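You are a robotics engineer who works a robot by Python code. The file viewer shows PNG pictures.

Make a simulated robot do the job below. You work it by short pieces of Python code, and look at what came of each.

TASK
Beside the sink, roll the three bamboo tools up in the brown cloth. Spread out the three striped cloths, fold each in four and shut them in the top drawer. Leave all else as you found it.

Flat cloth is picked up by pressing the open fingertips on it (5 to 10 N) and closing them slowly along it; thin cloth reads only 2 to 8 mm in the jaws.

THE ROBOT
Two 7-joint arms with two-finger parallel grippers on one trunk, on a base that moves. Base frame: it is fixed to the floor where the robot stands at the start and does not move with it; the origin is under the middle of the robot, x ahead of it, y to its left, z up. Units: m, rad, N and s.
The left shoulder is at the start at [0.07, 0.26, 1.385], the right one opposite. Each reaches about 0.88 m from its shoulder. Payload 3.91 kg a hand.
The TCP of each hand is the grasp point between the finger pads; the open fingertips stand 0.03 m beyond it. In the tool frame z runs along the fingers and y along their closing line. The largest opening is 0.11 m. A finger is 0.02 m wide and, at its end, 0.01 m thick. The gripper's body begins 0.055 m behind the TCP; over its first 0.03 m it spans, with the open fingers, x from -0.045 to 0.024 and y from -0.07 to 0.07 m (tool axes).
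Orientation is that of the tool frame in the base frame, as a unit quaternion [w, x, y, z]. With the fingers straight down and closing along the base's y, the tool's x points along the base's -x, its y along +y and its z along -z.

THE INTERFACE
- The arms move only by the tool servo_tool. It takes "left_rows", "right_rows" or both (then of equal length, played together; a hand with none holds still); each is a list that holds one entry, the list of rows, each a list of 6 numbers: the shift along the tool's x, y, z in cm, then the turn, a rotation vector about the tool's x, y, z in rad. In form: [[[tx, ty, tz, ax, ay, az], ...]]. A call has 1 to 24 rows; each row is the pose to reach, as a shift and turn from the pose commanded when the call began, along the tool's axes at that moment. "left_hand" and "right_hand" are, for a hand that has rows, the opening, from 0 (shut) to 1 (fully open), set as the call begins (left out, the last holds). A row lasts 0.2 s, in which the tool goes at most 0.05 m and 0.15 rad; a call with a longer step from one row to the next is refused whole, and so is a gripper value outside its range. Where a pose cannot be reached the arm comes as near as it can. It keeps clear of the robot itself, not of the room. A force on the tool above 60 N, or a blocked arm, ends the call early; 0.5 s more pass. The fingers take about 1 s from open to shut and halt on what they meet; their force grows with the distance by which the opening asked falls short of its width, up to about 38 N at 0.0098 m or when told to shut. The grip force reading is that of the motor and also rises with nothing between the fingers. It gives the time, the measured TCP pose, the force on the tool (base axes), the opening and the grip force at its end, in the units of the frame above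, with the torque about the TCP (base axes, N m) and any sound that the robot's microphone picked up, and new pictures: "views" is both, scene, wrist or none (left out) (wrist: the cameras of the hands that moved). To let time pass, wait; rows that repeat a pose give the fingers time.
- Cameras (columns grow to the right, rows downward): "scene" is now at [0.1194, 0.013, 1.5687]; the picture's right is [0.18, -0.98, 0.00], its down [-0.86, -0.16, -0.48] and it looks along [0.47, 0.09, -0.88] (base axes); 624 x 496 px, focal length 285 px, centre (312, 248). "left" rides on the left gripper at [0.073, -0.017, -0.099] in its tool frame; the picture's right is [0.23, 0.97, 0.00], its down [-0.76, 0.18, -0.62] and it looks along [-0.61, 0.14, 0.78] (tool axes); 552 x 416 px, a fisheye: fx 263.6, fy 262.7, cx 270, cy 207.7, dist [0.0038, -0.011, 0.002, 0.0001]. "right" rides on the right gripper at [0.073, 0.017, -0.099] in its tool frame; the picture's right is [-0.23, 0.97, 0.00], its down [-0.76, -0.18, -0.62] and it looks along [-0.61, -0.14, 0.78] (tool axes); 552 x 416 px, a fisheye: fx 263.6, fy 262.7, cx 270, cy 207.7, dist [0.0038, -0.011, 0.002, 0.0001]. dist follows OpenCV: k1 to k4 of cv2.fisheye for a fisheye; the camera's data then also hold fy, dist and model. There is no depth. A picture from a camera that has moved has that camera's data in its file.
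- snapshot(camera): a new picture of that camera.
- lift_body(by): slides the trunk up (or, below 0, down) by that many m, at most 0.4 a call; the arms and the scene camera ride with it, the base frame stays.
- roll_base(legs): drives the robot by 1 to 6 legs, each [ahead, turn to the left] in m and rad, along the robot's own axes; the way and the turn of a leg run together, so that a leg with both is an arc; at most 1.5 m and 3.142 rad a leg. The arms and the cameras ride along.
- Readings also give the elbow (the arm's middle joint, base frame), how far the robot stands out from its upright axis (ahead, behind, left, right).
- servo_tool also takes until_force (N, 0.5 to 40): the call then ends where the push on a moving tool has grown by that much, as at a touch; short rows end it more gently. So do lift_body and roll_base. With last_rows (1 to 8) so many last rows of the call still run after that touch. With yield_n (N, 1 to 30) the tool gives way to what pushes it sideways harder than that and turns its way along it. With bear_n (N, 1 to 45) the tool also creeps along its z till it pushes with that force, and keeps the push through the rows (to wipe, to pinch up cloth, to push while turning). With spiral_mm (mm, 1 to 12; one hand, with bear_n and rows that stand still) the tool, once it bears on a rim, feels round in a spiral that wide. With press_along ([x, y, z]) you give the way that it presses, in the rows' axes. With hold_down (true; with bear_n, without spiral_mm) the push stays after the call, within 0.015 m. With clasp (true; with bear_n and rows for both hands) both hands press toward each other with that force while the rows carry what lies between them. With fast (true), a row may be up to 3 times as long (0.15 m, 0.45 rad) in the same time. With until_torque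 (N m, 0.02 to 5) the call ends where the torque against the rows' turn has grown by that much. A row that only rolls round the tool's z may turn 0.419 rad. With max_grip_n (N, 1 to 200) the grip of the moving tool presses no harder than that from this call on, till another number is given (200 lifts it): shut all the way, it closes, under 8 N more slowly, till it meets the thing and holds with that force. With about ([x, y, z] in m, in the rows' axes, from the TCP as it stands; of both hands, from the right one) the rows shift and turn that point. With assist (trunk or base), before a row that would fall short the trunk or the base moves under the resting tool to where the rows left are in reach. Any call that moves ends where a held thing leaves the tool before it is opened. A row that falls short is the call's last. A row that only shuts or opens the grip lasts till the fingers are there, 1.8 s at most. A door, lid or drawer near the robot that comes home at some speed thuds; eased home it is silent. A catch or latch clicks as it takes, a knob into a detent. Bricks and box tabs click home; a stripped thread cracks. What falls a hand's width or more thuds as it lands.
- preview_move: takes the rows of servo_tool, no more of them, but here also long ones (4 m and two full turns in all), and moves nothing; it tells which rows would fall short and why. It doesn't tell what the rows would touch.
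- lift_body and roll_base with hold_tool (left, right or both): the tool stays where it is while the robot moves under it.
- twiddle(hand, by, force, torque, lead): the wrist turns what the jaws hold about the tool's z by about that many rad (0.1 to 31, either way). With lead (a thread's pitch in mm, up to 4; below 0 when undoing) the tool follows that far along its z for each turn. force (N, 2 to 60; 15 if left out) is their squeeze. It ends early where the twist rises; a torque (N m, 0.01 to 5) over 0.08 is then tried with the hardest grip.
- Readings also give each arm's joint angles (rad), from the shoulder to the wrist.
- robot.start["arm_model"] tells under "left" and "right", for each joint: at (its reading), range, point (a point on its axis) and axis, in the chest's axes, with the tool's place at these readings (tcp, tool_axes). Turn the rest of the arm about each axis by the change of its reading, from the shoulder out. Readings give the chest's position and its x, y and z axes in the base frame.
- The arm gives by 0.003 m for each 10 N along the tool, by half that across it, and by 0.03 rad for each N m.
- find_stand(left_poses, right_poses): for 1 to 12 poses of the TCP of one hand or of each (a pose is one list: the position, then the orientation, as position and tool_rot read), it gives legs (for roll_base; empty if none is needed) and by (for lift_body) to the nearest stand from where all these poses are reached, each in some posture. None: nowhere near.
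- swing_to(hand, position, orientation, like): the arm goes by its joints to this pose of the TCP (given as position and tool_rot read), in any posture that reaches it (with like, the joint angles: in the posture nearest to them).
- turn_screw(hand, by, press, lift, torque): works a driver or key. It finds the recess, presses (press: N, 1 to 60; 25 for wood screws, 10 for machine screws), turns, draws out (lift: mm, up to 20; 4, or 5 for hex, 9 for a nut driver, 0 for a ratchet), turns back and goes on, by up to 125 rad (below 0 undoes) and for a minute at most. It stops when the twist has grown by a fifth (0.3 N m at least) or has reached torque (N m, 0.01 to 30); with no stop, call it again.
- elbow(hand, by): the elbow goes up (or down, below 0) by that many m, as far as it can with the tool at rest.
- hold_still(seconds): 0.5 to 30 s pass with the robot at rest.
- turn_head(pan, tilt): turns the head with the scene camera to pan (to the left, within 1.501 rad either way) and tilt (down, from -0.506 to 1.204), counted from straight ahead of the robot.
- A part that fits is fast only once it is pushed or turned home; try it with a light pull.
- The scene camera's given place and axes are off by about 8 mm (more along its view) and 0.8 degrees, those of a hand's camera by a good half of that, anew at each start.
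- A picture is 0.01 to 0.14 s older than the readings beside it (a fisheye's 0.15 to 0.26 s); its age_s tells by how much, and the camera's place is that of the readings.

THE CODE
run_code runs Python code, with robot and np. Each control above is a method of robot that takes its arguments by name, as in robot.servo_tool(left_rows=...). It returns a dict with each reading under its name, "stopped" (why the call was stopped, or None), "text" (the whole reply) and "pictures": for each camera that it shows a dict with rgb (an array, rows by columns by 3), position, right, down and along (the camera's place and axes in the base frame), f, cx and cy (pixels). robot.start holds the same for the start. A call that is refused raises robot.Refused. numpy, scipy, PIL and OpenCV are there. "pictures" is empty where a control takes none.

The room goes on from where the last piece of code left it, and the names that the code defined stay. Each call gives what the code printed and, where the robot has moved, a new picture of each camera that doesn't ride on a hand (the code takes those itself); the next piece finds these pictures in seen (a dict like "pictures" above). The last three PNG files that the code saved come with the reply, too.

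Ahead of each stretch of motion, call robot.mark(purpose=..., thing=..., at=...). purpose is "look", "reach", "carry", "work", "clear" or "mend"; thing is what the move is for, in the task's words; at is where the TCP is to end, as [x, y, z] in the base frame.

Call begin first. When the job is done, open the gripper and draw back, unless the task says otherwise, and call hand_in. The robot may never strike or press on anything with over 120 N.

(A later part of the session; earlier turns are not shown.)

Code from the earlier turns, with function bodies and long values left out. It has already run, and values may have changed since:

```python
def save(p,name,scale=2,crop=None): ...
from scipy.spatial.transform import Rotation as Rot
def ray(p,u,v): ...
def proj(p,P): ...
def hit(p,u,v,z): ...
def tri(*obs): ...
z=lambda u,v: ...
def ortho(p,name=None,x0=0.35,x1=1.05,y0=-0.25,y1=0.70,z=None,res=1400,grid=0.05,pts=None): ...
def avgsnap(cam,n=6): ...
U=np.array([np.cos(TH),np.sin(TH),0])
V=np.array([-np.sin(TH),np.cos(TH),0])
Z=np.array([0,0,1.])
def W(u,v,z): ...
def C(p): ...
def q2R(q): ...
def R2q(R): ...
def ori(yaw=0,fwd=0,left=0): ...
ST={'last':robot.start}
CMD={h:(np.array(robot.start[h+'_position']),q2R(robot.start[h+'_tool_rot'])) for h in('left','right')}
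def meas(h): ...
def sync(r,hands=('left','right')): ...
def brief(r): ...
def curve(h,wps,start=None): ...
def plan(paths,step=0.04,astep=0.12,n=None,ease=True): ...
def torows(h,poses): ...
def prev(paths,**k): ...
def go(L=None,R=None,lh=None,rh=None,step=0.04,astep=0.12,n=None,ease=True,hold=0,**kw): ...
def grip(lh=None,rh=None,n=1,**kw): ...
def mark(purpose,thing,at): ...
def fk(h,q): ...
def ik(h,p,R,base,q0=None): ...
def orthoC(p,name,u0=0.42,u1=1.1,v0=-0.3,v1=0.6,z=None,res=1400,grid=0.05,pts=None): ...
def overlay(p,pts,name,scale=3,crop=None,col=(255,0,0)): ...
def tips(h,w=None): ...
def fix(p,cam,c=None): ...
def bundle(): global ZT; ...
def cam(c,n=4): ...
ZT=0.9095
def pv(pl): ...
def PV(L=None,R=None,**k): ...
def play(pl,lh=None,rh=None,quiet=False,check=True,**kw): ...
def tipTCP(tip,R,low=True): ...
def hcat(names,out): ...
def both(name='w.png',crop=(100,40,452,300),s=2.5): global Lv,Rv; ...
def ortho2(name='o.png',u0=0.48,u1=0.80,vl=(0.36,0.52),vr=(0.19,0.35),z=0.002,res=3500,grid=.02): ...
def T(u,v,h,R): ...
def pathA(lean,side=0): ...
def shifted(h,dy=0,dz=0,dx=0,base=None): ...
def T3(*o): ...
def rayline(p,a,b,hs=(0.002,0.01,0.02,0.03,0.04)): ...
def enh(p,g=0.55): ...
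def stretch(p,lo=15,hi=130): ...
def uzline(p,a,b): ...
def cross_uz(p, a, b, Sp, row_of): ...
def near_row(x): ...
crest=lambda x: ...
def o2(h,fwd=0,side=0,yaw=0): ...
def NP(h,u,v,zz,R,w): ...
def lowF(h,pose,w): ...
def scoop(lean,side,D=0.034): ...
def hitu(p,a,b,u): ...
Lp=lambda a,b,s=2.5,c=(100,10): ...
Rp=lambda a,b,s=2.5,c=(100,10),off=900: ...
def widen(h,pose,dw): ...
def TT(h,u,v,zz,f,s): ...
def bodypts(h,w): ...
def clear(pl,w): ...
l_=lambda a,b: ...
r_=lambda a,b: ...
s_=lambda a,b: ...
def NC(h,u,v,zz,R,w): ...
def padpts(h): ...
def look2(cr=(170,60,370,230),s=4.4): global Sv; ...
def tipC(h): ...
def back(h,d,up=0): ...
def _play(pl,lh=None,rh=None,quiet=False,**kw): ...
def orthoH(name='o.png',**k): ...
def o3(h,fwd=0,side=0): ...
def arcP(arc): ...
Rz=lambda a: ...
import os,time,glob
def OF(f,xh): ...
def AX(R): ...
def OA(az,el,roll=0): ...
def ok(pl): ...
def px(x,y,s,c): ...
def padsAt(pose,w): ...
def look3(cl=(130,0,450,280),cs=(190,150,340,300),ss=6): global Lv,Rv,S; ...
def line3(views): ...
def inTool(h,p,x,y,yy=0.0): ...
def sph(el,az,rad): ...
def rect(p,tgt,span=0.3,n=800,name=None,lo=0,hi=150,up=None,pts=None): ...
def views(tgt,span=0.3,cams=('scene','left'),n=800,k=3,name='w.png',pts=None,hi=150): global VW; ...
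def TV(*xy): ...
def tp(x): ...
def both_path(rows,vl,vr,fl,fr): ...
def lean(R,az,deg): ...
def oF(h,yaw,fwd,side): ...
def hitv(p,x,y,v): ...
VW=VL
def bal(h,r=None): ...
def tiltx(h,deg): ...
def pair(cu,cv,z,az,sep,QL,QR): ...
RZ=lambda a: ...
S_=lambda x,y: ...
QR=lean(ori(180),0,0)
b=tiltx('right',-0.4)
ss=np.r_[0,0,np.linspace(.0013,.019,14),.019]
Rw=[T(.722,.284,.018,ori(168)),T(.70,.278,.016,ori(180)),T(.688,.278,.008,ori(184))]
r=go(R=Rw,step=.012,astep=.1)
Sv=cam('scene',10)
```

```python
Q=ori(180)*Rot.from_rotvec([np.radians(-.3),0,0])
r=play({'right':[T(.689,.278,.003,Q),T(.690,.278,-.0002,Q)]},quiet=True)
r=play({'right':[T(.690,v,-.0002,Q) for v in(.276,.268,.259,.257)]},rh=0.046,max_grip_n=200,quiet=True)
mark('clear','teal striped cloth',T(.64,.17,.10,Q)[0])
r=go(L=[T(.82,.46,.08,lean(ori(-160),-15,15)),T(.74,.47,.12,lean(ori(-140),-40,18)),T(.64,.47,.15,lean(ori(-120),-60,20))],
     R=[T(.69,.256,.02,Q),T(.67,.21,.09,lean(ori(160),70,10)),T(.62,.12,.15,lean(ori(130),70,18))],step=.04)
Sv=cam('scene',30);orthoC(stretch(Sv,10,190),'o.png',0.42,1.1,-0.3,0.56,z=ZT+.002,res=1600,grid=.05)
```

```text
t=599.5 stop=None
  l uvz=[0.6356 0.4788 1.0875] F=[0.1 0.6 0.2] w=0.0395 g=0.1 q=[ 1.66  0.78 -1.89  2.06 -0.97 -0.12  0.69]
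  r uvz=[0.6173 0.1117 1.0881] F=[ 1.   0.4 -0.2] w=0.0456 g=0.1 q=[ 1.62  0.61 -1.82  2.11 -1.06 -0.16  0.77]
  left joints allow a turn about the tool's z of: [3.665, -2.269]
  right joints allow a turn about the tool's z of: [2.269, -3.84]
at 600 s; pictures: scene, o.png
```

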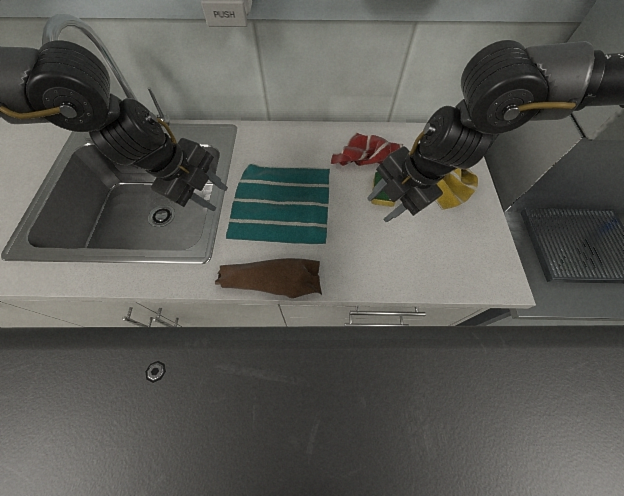

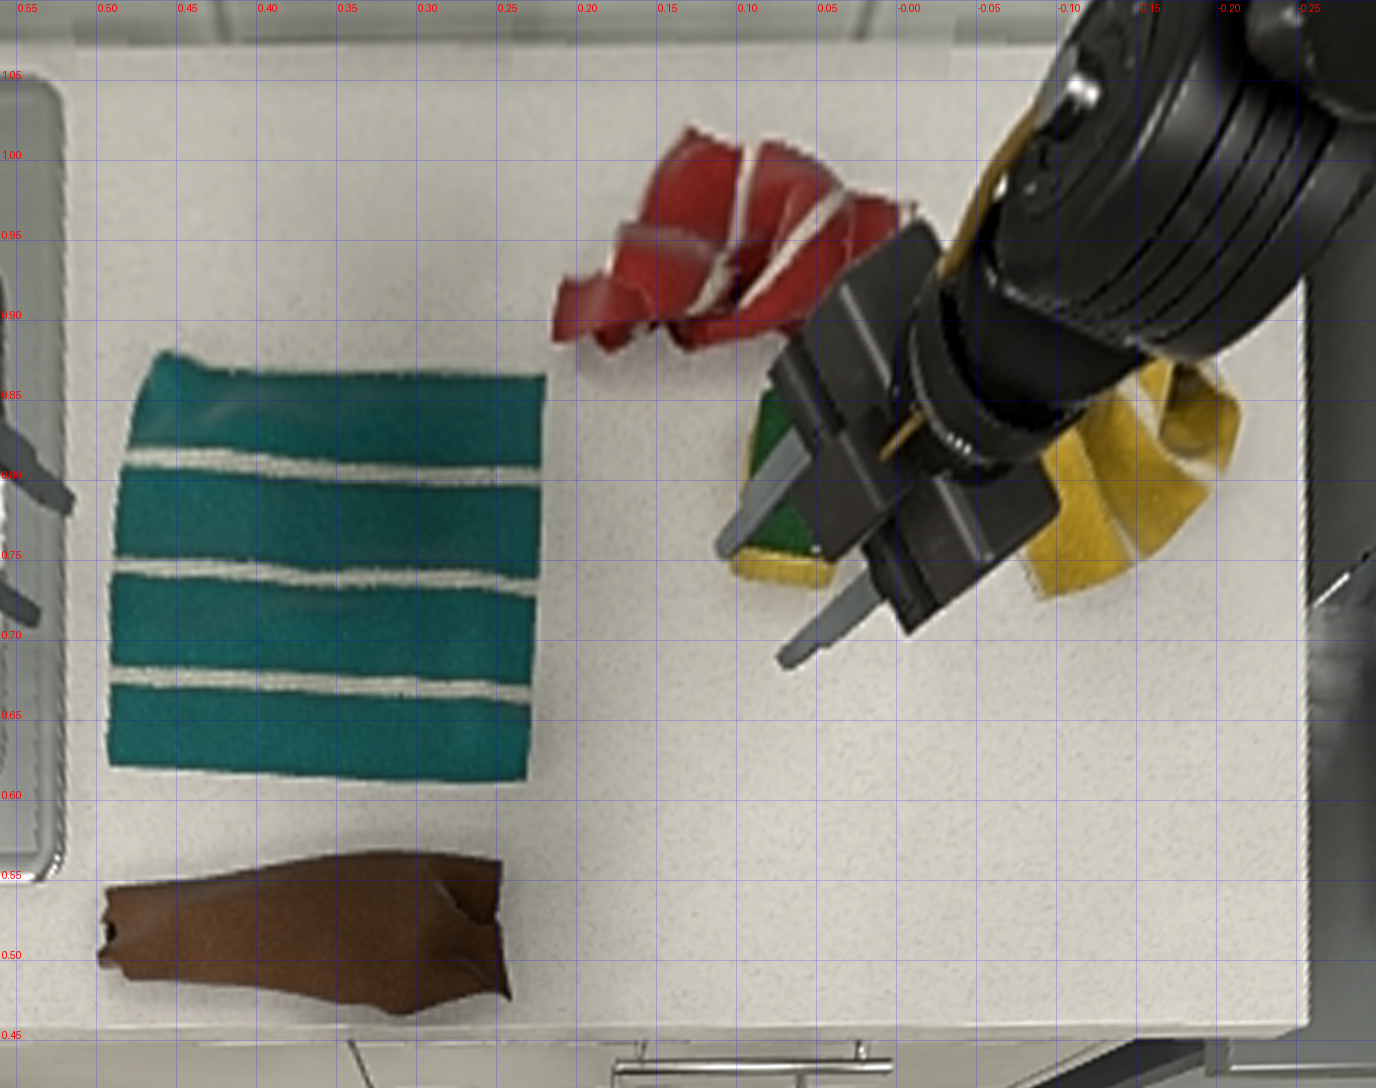

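```python
Sv=cam('scene',10);save(stretch(Sv,0,190),'s.png',4,(400,0,624,330))
Lv=cam('left',10);save(stretch(Lv,0,230),'l.png',2.5)
Rv=cam('right',10);save(stretch(Rv,0,230),'r.png',2.5)
print(ST['last']['text'][:1800])
```

```text
time_s: 599.5
left_position: [0.5665, 0.5589, 1.0875]
left_tool_rot: [0.173, 0.817, 0.549, 0.012]
left_contact_force: [0.0, 0.6, 0.2]
left_moment: [-0.05, 0.04, 0.0]
left_grip_width: 0.0395
left_grasp_force: 0.1
left_joint angles: [1.66, 0.775, -1.887, 2.056, -0.97, -0.124, 0.689]
left_elbow: [0.394, 0.824, 1.399]
right_position: [0.597, 0.1926, 1.0881]
right_tool_rot: [-0.153, 0.921, -0.358, -0.022]
right_contact_force: [0.9, 0.5, -0.2]
right_moment: [-0.07, 0.11, 0.04]
right_grip_width: 0.0456
right_grasp_force: 0.1
right_joint angles: [1.625, 0.613, -1.817, 2.108, -1.061, -0.157, 0.773]
right_elbow: [0.578, -0.115, 1.393]
left joints allow a turn about the tool's z of: [3.665, -2.269]
right joints allow a turn about the tool's z of: [2.269, -3.84]
trunk travel left (down, up): [-0.892, 0.048]
robot x, y, heading: [0.117, 0.2686, 0.152]
stands out: [0.54, 0.28, 0.58, 0.52]
chest position: [0.116, 0.2713, 1.3829]
chest axes: [[0.9879, 0.1554, -0.0004], [-0.1554, 0.9879, -0.0003], [0.0003, 0.0003, 1.0]]
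head pan, tilt: [0.002, 1.098]
at 600 s; pictures: s.png, l.png, r.png
```

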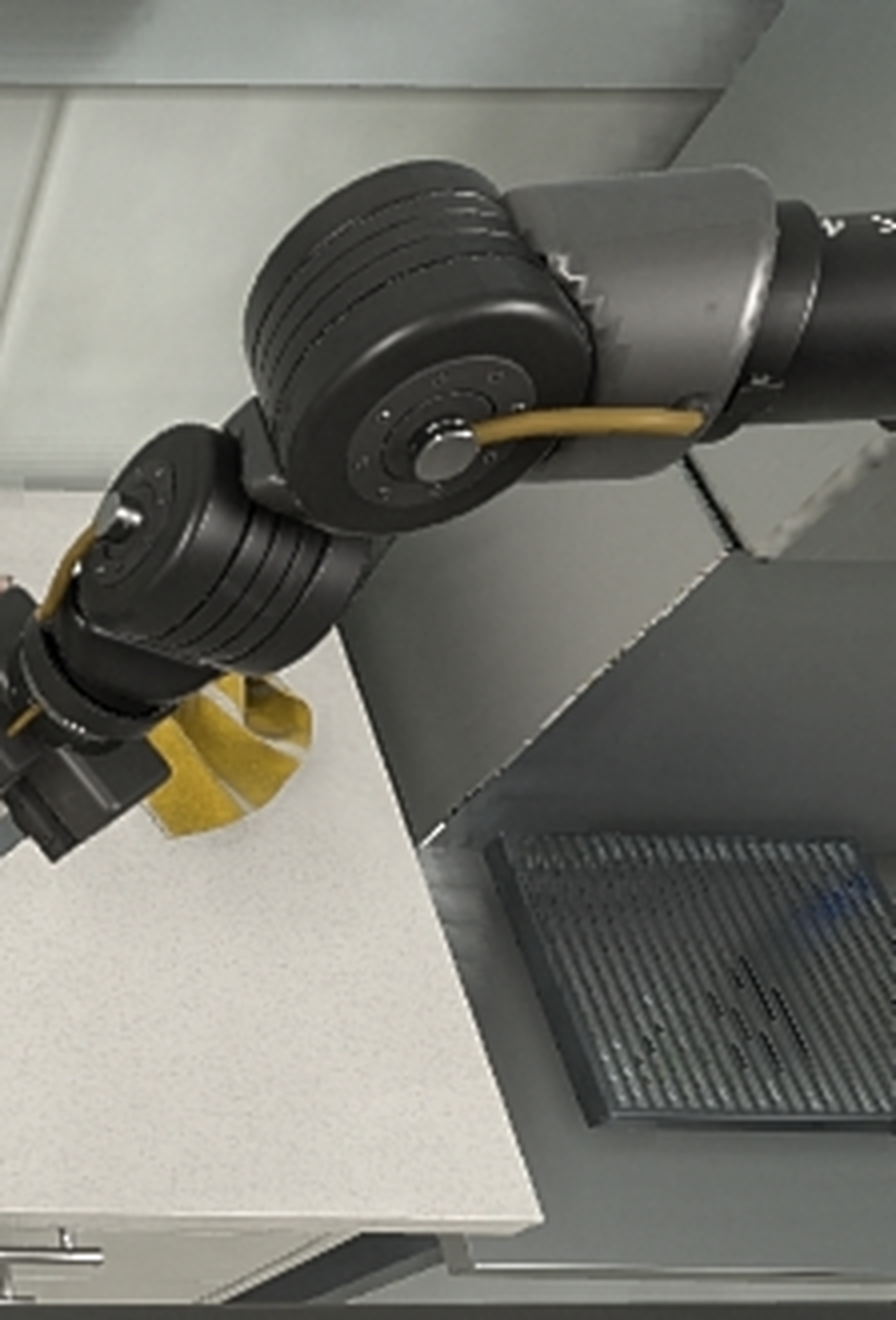

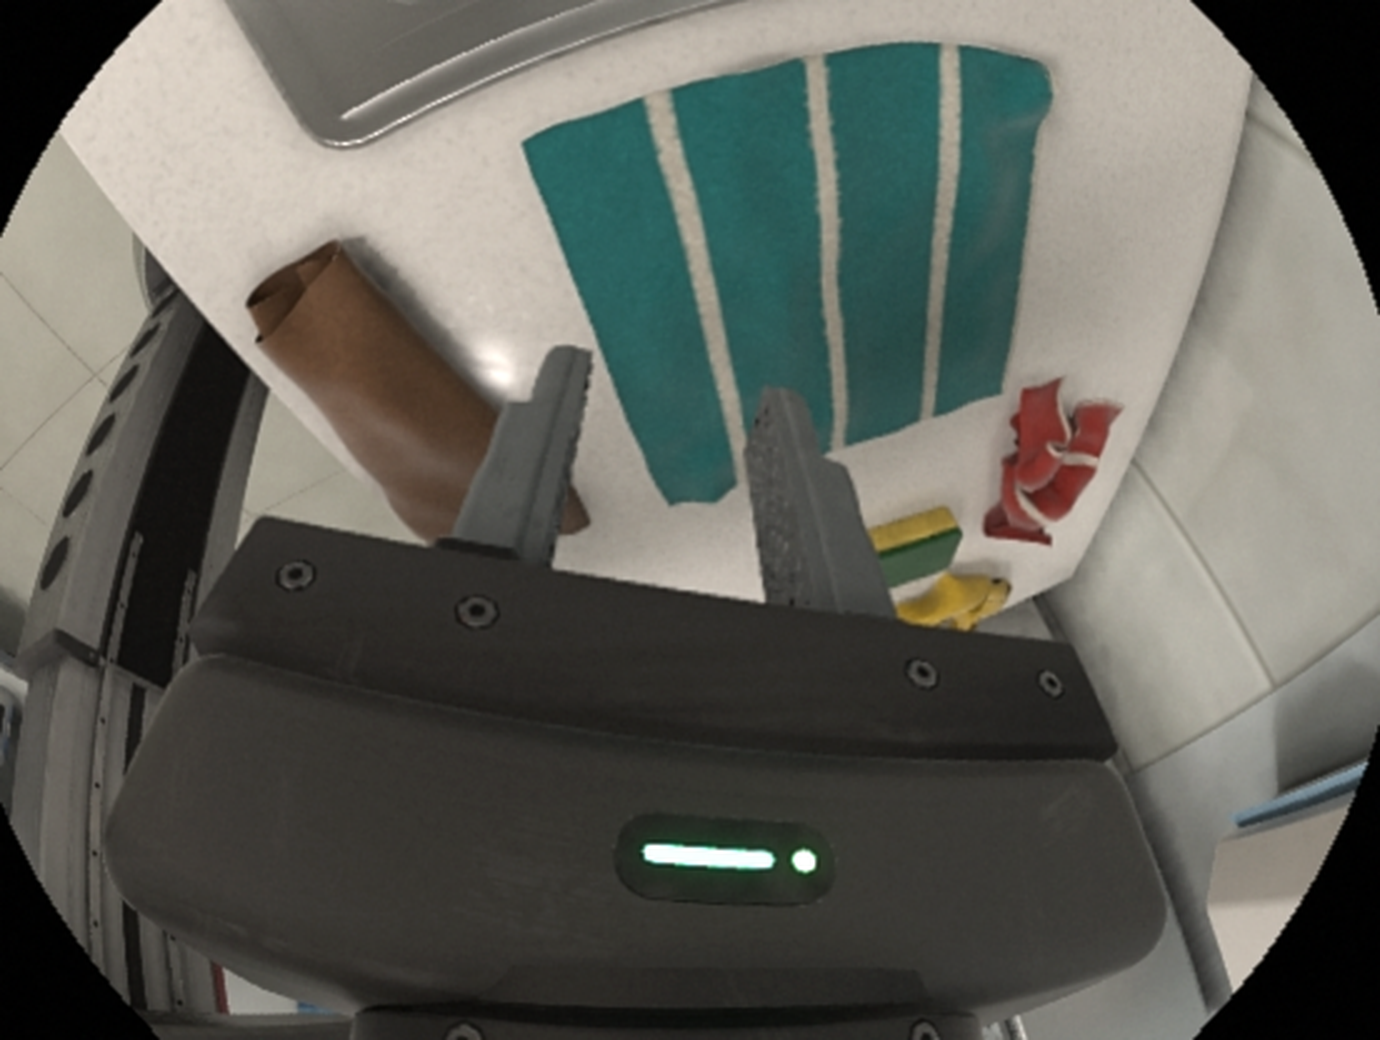

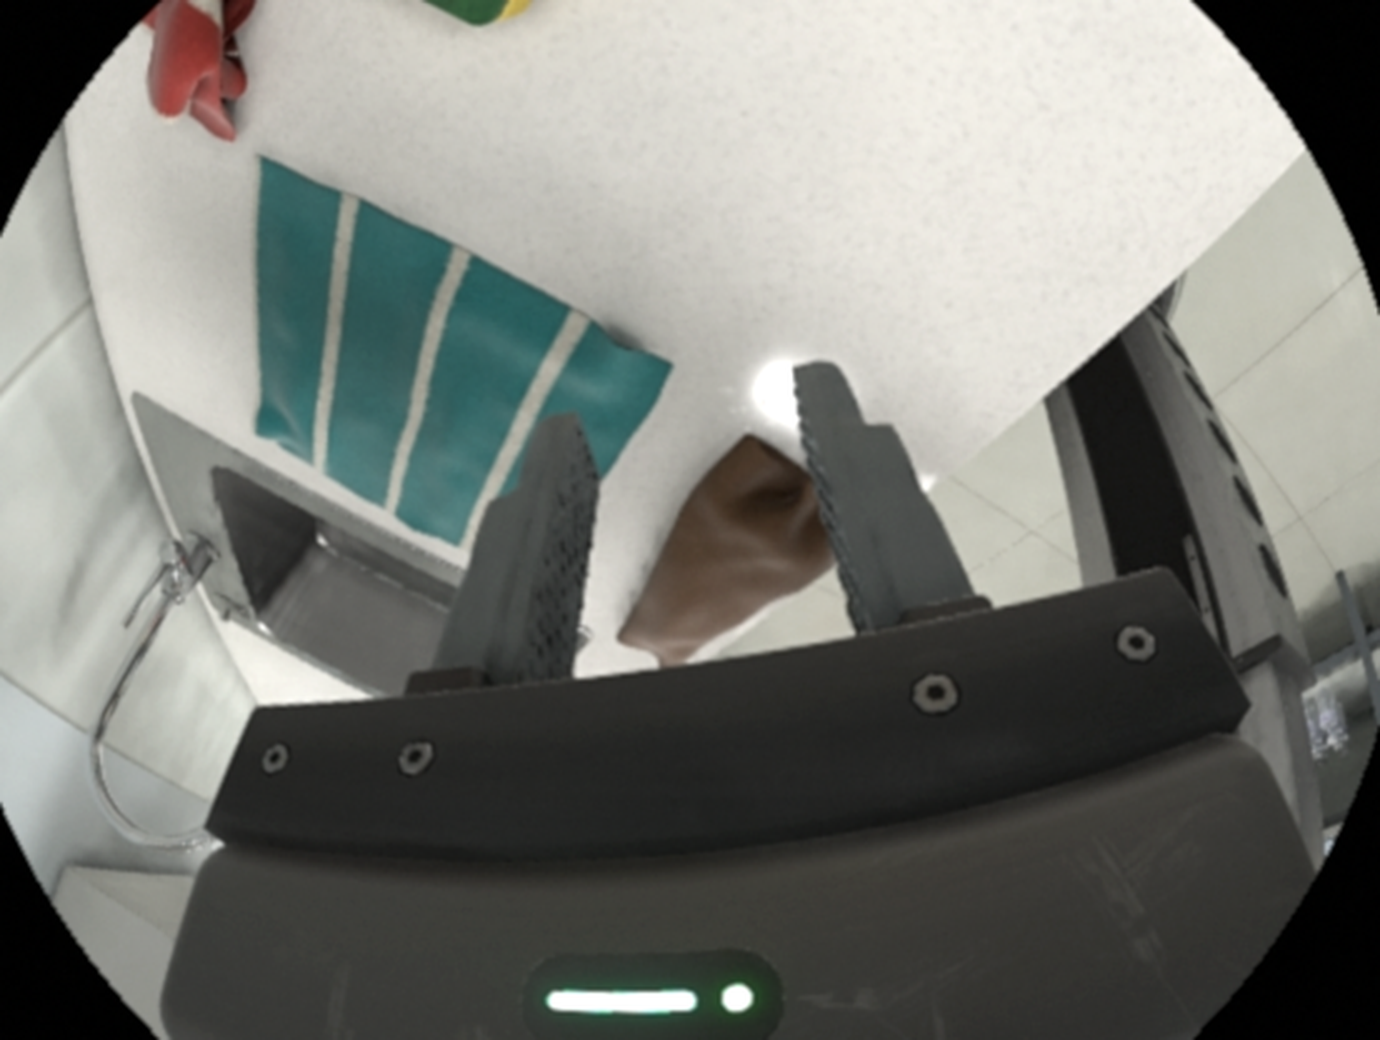

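```python
def hitU(p,x,y,u):
    o,d=ray(p,x,y);t=(u-o@U)/(d@U);return (C(o+t*d)-[0,0,ZT]).round(3)
print('rear edge',hitU(Lv,1130/2.5,775/2.5,1.07),hitU(Lv,1225/2.5,985/2.5,1.07),hitU(Sv,400+675/4,160/4,1.07),hitU(Sv,400+780/4,5/4,1.07))
for v in(-.30,-.33,-.36,-.40):
    print(v,[hitv(Sv,400+x/4,y/4,v).round(3) for x,y in[(425,845),(730,550),(765,560),(890,440)]])
```

```text
rear edge [ 1.07  -0.357  0.282] [ 1.07  -0.309  0.639] [ 1.07  -0.369  0.254] [ 1.07  -0.365  0.333]
-0.3 [array([ 0.754, -0.3  , -0.042]), array([ 0.757, -0.3  ,  0.225]), array([ 0.738, -0.3  ,  0.236]), array([ 0.74 , -0.3  ,  0.303])]
-0.33 [array([ 0.78 , -0.33 , -0.079]), array([ 0.784, -0.33 ,  0.202]), array([ 0.763, -0.33 ,  0.214]), array([ 0.766, -0.33 ,  0.284])]
-0.36 [array([ 0.806, -0.36 , -0.116]), array([ 0.81 , -0.36 ,  0.179]), array([ 0.788, -0.36 ,  0.191]), array([ 0.791, -0.36 ,  0.266])]
-0.4 [array([ 0.841, -0.4  , -0.166]), array([ 0.846, -0.4  ,  0.148]), array([ 0.822, -0.4  ,  0.162]), array([ 0.825, -0.4  ,  0.24 ])]
at 600 s; pictures: none, as the robot has not moved
```

```python
QY=ori(25)
Rw=[T(.67,.01,.125,lean(ori(85),60,10)),T(.725,-.085,.075,lean(ori(42),40,3)),T(.742,-.112,.045,QY)]
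pl=plan({'right':Rw},.04,.14);print(len(pl['right']),pv(pl)['text'][:200])
mark('reach','corner of the yellow striped cloth',T(.742,-.112,0,QY)[0])
r=play(pl)
Rv=cam('right',8);save(stretch(Rv,5,200),'r.png',2.4)
orthoC(Rv,'o.png',0.70,0.82,-0.18,-0.05,z=ZT+.004,res=7000,grid=.01,pts=[C(p) for p in tips('right')])
print(C(r['right_elbow']))
```

```text
15 every row is in reach
t=603.7 stop=None
  l uvz=[0.6355 0.4783 1.0876] F=[-0.2  0.5  0.1] w=0.0395 g=0.1 q=[ 1.66  0.77 -1.89  2.05 -0.97 -0.13  0.68]
  r uvz=[ 0.7428 -0.1118  0.9853] F=[1.3 0.6 0.4] w=0.0456 g=0.0 q=[ 1.44  0.66 -1.85  1.23 -1.2   0.02  1.74]
  right joints allow a turn about the tool's z of: [1.396, -5.061]
[ 0.5444 -0.207   1.336 ]
at 604 s; pictures: scene, r.png, o.png
```

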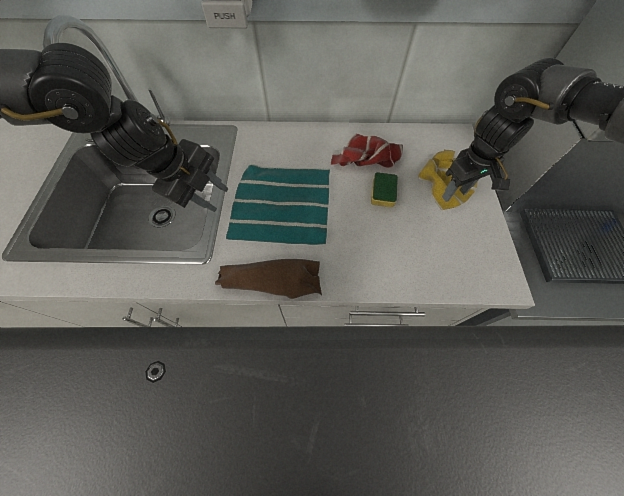

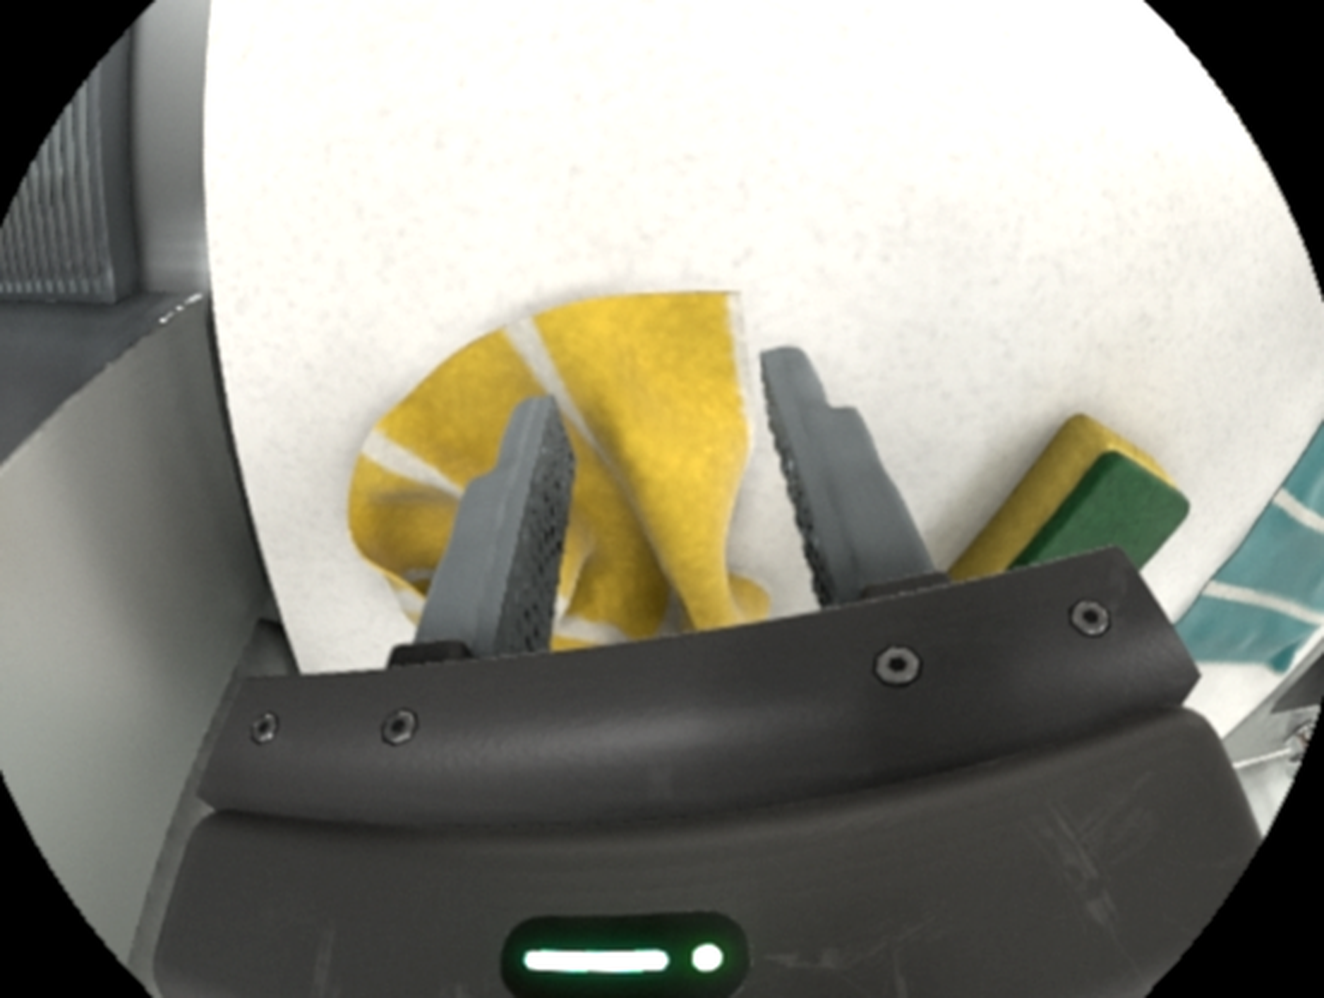

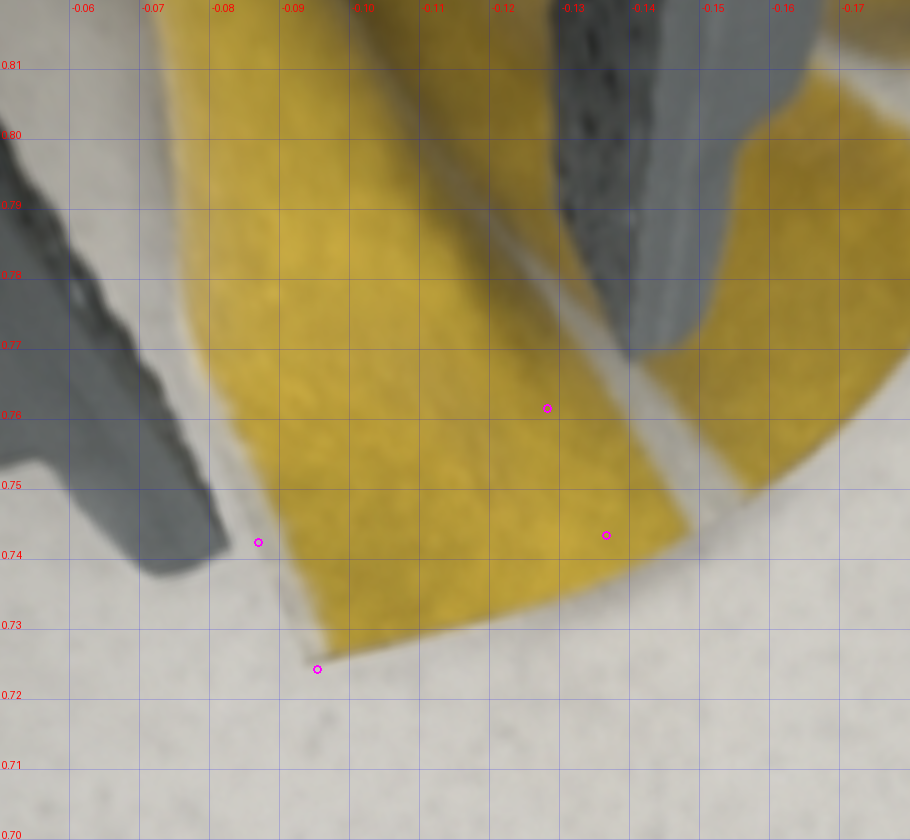

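```python
def PQ(h,R): return R*Rot.from_rotvec([np.radians(-0.6 if h=='right' else 0.7),0,0])
QY=PQ('right',ori(20));g=T(.7455,-.1195,-.0005,QY)
r=go(R=[T(.7455,-.119,.014,QY),g],step=.012,ease=False,hold=2);print(bal('right'))
e1=np.cos(np.radians(-70))*U+np.sin(np.radians(-70))*V
if 3<r['right_contact_force'][2]<11:
    ss=np.r_[0,np.linspace(.0013,.015,15),.015]
    mark('work','corner of the yellow striped cloth',g[0]+e1*.015)
    r=play({'right':[(g[0]+e1*s_,QY) for s_ in ss]},rh=0,max_grip_n=7.5)
save(stretch(cam('right',3),5,220),'r.png',3,(100,30,450,300))
```

```text
t=604.9 stop=None
  l uvz=[0.6349 0.4788 1.0878] F=[0.2 0.2 0. ] w=0.0395 g=0.1 q=[ 1.65  0.77 -1.89  2.05 -0.96 -0.13  0.68]
  r uvz=[ 0.7472 -0.1194  0.9418] F=[1.1 0.1 6.1] w=0.0460 g=0.2 q=[ 1.35  0.62 -1.84  1.07 -1.13  0.04  1.74]
  right joints allow a turn about the tool's z of: [1.396, -5.061]
(6.1, -0.74)
t=610.9 stop=None
  l uvz=[0.6351 0.479  1.0877] F=[0.4 0.5 0.5] w=0.0395 g=0.1 q=[ 1.66  0.77 -1.89  2.06 -0.97 -0.12  0.69]
  r uvz=[ 0.7516 -0.1328  0.9423] F=[0.9 1.5 5.4] w=0.0106 g=5.8 q=[ 1.38  0.62 -1.9   1.05 -1.1   0.09  1.72]
  right joints allow a turn about the tool's z of: [1.571, -5.061]
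at 611 s; pictures: scene, r.png
```

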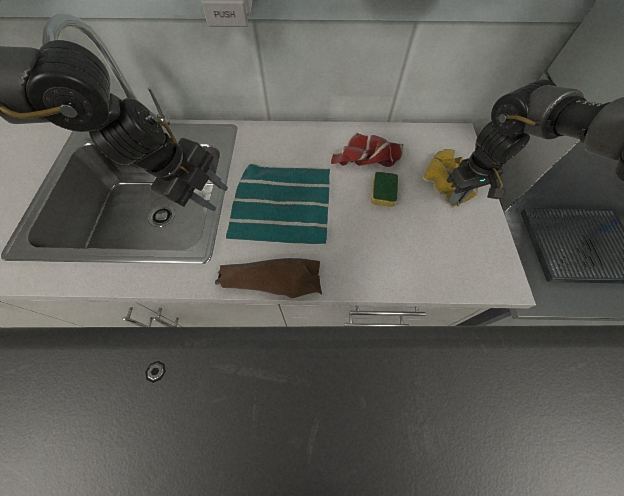

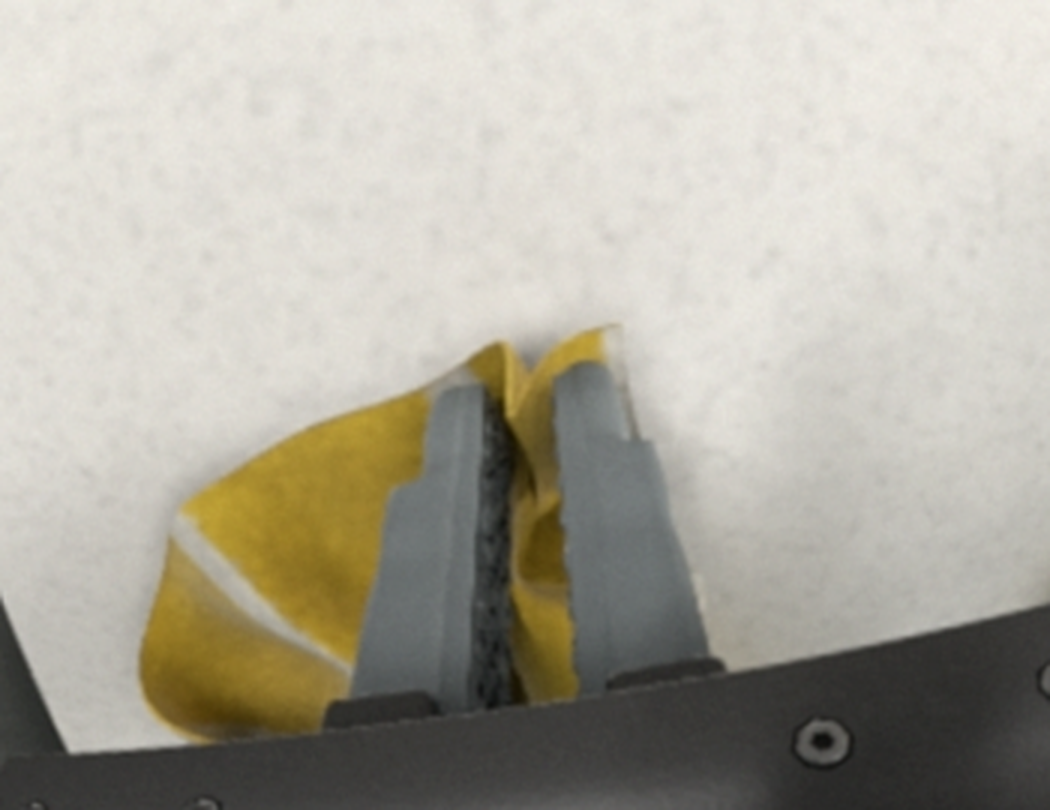

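```python
r=grip(rh=0,n=2,max_grip_n=25,check=False)
save(stretch(cam('right',3),5,220),'r.png',3,(100,30,450,300))
```

```text
t=611.8 stop=None
  l uvz=[0.6351 0.479  1.0876] F=[ 0.5  0.5 -0.1] w=0.0395 g=0.0 q=[ 1.66  0.77 -1.89  2.06 -0.97 -0.12  0.69]
  r uvz=[ 0.7519 -0.1335  0.9418] F=[0.4 0.1 5.4] w=0.0027 g=33.5 q=[ 1.38  0.62 -1.9   1.04 -1.1   0.09  1.72]
  right joints allow a turn about the tool's z of: [1.571, -5.061]
at 612 s; pictures: scene, r.png
```

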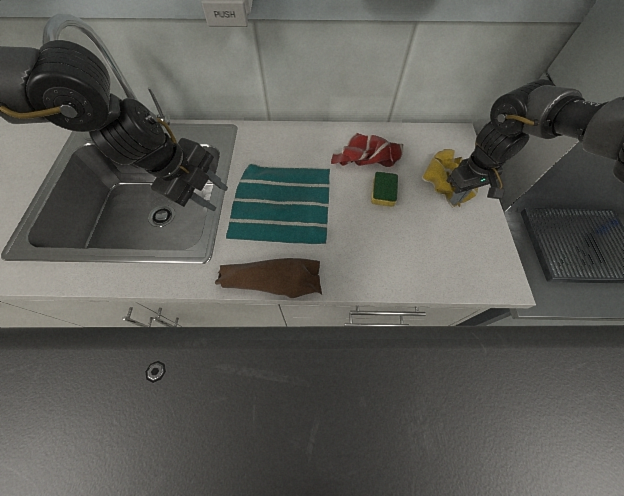

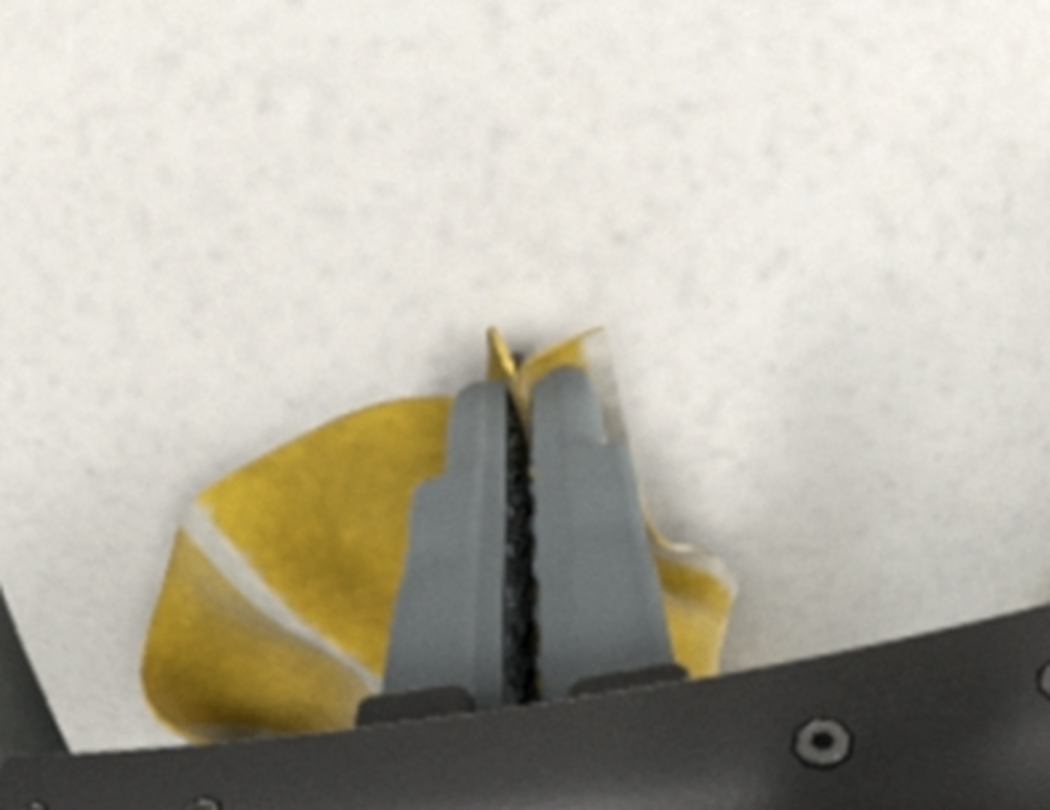

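```python
Rw=[T(.745,-.13,.05,ori(25)),T(.71,-.11,.19,lean(ori(50),60,8)),T(.655,-.06,.32,lean(ori(78),75,14)),T(.62,-.03,.375,lean(ori(90),80,16))]
Lw=[T(.635,.44,.155,lean(ori(-115),-65,28)),T(.625,.36,.165,lean(ori(-102),-80,50)),T(.615,.25,.175,o2('left',0,70)),T(.61,.19,.18,o2('left',0,76))]
pl=plan({'left':Lw,'right':Rw},.035,.11);print(len(pl['left']),clear(pl,.024),pv(pl)['text'][:200])
mark('work','spread out the yellow striped cloth',Rw[-1][0])
r=play(pl,lh=0.024,max_grip_n=20)
r=robot.hold_still(seconds=2.0);ST['last']=r
views((0.62,-0.02,0.19),0.42,('scene','left','right'),640,k=4,hi=210)
```

```text
14 {'left': (0.1438, 0.1125), 'right': (0.0153, 0.0999)} every row is in reach
t=615.8 stop=None
  l uvz=[0.6114 0.2184 1.0959] F=[-0.1  0.3  0.6] w=0.0258 g=0.1 q=[ 1.09  0.53 -1.62  1.81 -0.18  0.19  1.02]
  r uvz=[ 0.6175 -0.0381  1.314 ] F=[0.9 0.3 0.1] w=0.0027 g=19.3 q=[ 2.35  0.9  -2.02  2.04 -1.23  0.57  1.22]
  left joints allow a turn about the tool's z of: [4.363, -2.094]
  right joints allow a turn about the tool's z of: [1.745, -4.189]
at 620 s; pictures: scene, w.png
```

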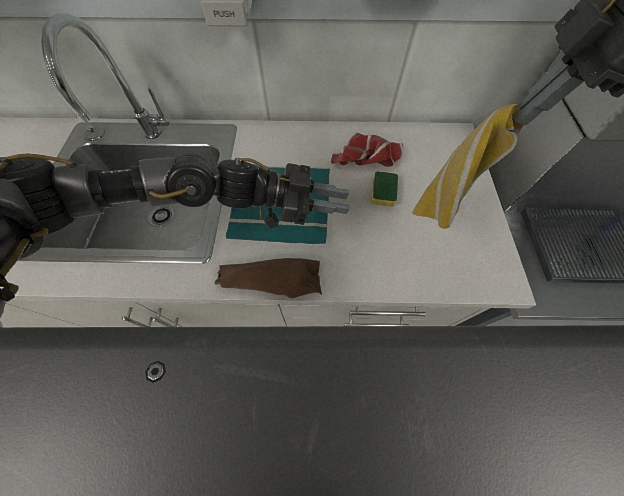

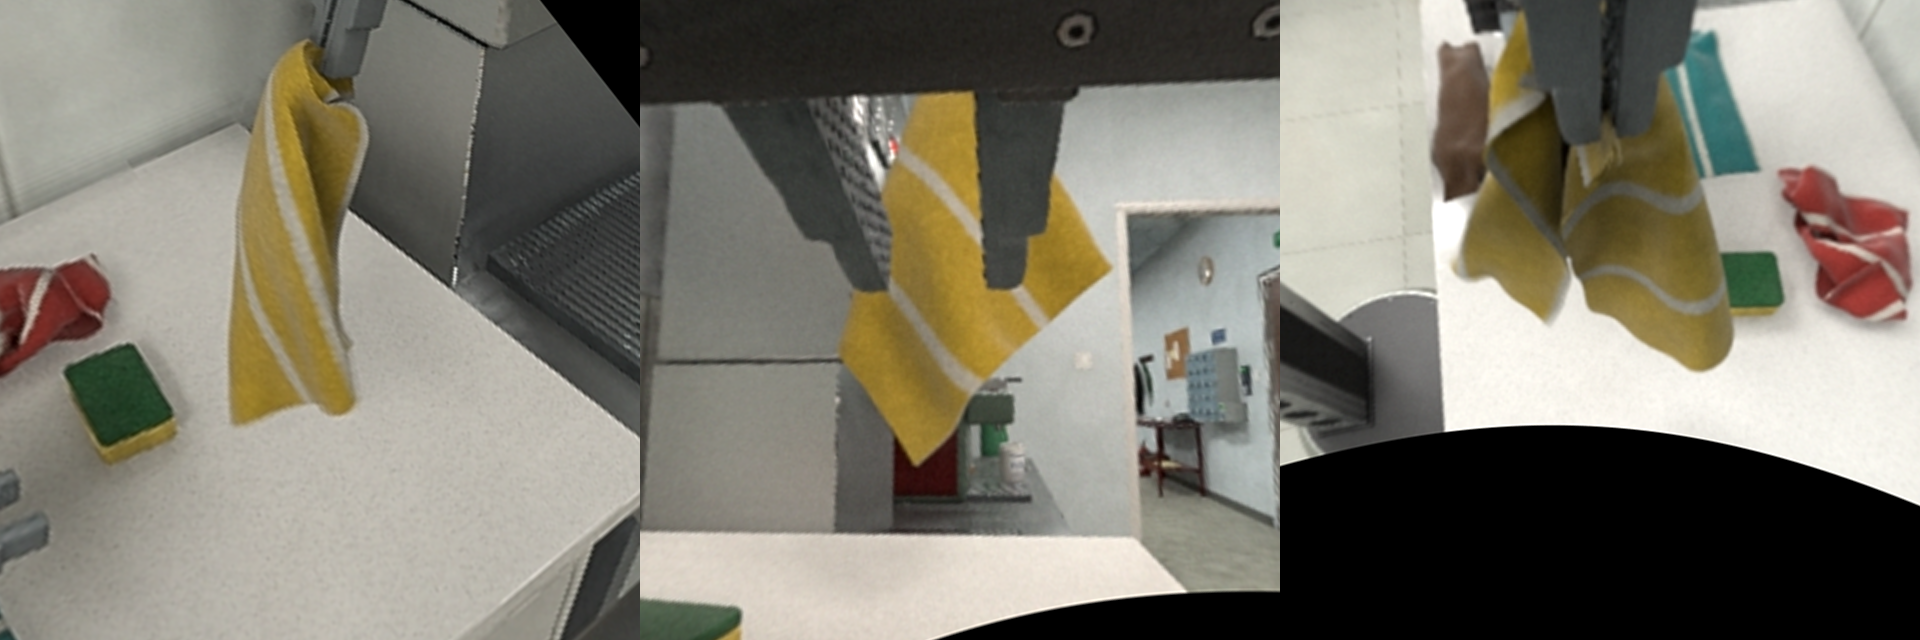

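```python
views((0.60,-0.05,0.15),0.24,('scene','left','right'),640,k=6,hi=200)
```

```text
at 621 s; pictures: w.png
```

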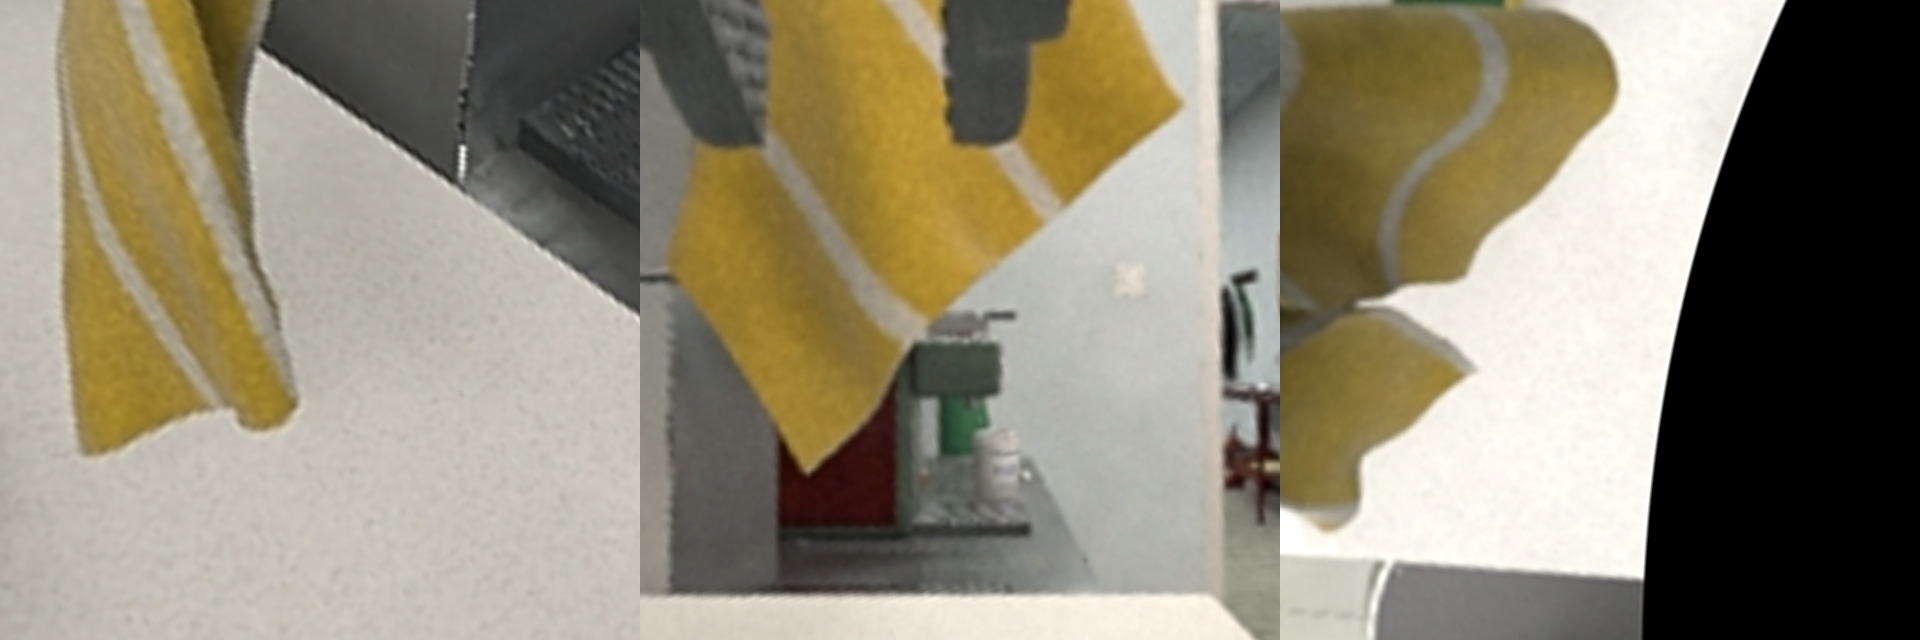

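```python
print('fold1',TV((280,425),(1183,105),(1335,528)))
print('diag',TV((90,455),(808,472)))
print('fold2',TV((670,262),(1615,90)))
print('hem corner?',TV((262,280),(1477,368)))
g0=tp(CMD['right'])
for nm,xy in[('hem',(1477,368)),('other',(1467,275)),('hemmid',(1385,312)),('kink',(1360,462))]:
    print(nm,[((C(hit(VW['right'],xy[0]-1280,xy[1],ZT+z))-[0,0,ZT]).round(3),round(np.linalg.norm(hit(VW['right'],xy[0]-1280,xy[1],ZT+z)-g0),3)) for z in(.13,.15,.17,.19)])
```

```text
fold1 (array([0.5325, 0.0261, 0.2124]), [0.0022, 0.0011, 0.0022])
diag (array([0.6422, 0.033 , 0.1024]), [0.0017, 0.0017])
fold2 (array([ 0.6959, -0.0545,  0.1674]), [0.0148, 0.0148])
hem corner? (array([ 0.5881, -0.0183,  0.2018]), [0.0048, 0.0048])
hem [(array([0.58 , 0.007, 0.13 ]), 0.675), (array([ 0.581, -0.001,  0.15 ]), 0.693), (array([ 0.582, -0.009,  0.17 ]), 0.712), (array([ 0.584, -0.017,  0.19 ]), 0.73)]
other [(array([0.619, 0.012, 0.13 ]), 0.675), (array([0.618, 0.003, 0.15 ]), 0.693), (array([ 0.616, -0.005,  0.17 ]), 0.712), (array([ 0.615, -0.013,  0.19 ]), 0.731)]
hemmid [(array([0.603, 0.049, 0.13 ]), 0.683), (array([0.603, 0.038, 0.15 ]), 0.7), (array([0.603, 0.028, 0.17 ]), 0.718), (array([0.603, 0.018, 0.19 ]), 0.735)]
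kink [(array([0.539, 0.061, 0.13 ]), 0.689), (array([0.543, 0.05 , 0.15 ]), 0.706), (array([0.546, 0.038, 0.17 ]), 0.722), (array([0.55 , 0.027, 0.19 ]), 0.739)]
at 621 s; pictures: none, as the robot has not moved
```

```python
Q0=CMD['right'][1]
for (u,v,rot) in[(.76,.02,-135),(.78,-.02,-140),(.74,.05,-125),(.70,.15,-110),(.72,.10,-120),(.80,-.03,-150)]:
    Rw=[T((.62+u)/2,(-.03+v)/2,.375,RZ(rot/2)*Q0),T(u,v,.375,RZ(rot)*Q0)]
    pl=plan({'right':Rw},.04,.13);t=pv(pl)['text']
    c=np.array([-.034,.01]);a=np.radians(rot);c=np.array([u,v])+[c[0]*np.cos(a)-c[1]*np.sin(a),c[0]*np.sin(a)+c[1]*np.cos(a)]
    e=127+rot
    Qg=RZ(e-10+90)*o2('left',0,80)
    Lw=[T(.60,.17,.19,RZ((e+80)/2)*o2('left',0,78)),(T(c[0],c[1],.2,Qg)[0]-Qg.apply([0,0,.06]),Qg),T(c[0],c[1],.2,Qg)]
    t2=pv(plan({'left':Lw},.04,.13))['text']
    print(u,v,rot,len(pl['right']),t[:110],'|',e,t2[:110])
```

```text
0.76 0.02 -135 20 right hand would fall short: row 16, 17, 18, 19, 20 (row 16: joint 5, 7 at its end (1 is at the shoulder); sho | -8 every row is in reach
0.78 -0.02 -140 20 right hand would fall short: row 16, 17, 18, 19, 20 (row 16: joint 5, 7 at its end (1 is at the shoulder); sho | -13 left hand would fall short: row 14 (row 14: the arm would meet the robot's body; short by 0.009 m and 0.0 rad;
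0.74 0.05 -125 18 right hand would fall short: row 15, 16, 17, 18 (row 15: joint 5, 7 at its end (1 is at the shoulder); short b | 2 left hand would fall short: row 11, 12, 13, 14 (row 11: the arm would meet the robot's body; short by 0.02 m a
0.7 0.15 -110 16 right hand would fall short: row 13, 14, 15, 16 (row 13: joint 5, 7 at its end (1 is at the shoulder); short b | 17 left hand would fall short: row 11, 12, 13, 14, 15, 16 (row 11: the arm would meet the robot's body; short by 
0.72 0.1 -120 18 right hand would fall short: row 14, 15, 16, 17, 18 (row 14: joint 5, 7 at its end (1 is at the shoulder); sho | 7 left hand would fall short: row 11, 12, 13, 14, 15 (row 11: the arm would meet the robot's body; short by 0.01
0.8 -0.03 -150 22 right hand would fall short: row 17, 18, 19, 20, 21, 22 (row 17: joint 5, 7 at its end (1 is at the shoulder); | -23 every row is in reach
at 621 s; pictures: scene
```

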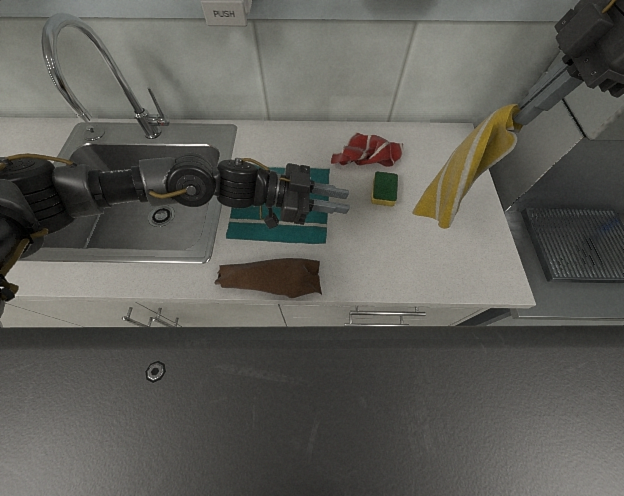

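```python
Rw=[T(.62,0,.375,RZ(70)*Q0),T(.615,.03,.375,RZ(142)*Q0)]
pl=plan({'right':Rw},.04,.13);print(pv(pl)['text'][:200])
mark('work','spread out the yellow striped cloth',Rw[-1][0])
r=play(pl)
r=robot.hold_still(seconds=2.0);ST['last']=r
views((0.63,0.01,0.19),0.24,('scene','left','right'),640,k=4,hi=200)
```

```text
every row is in reach
t=626.6 stop=None
  l uvz=[0.6113 0.2185 1.0959] F=[0.2 0.6 0.5] w=0.0258 g=0.0 q=[ 1.09  0.53 -1.62  1.81 -0.18  0.19  1.02]
  r uvz=[0.6221 0.0361 1.3128] F=[0.9 0.3 0. ] w=0.0027 g=19.1 q=[ 2.42  0.26 -2.33  1.83 -1.21  0.84 -1.19]
  right joints allow a turn about the tool's z of: [4.189, -1.92]
at 629 s; pictures: scene, w.png
```

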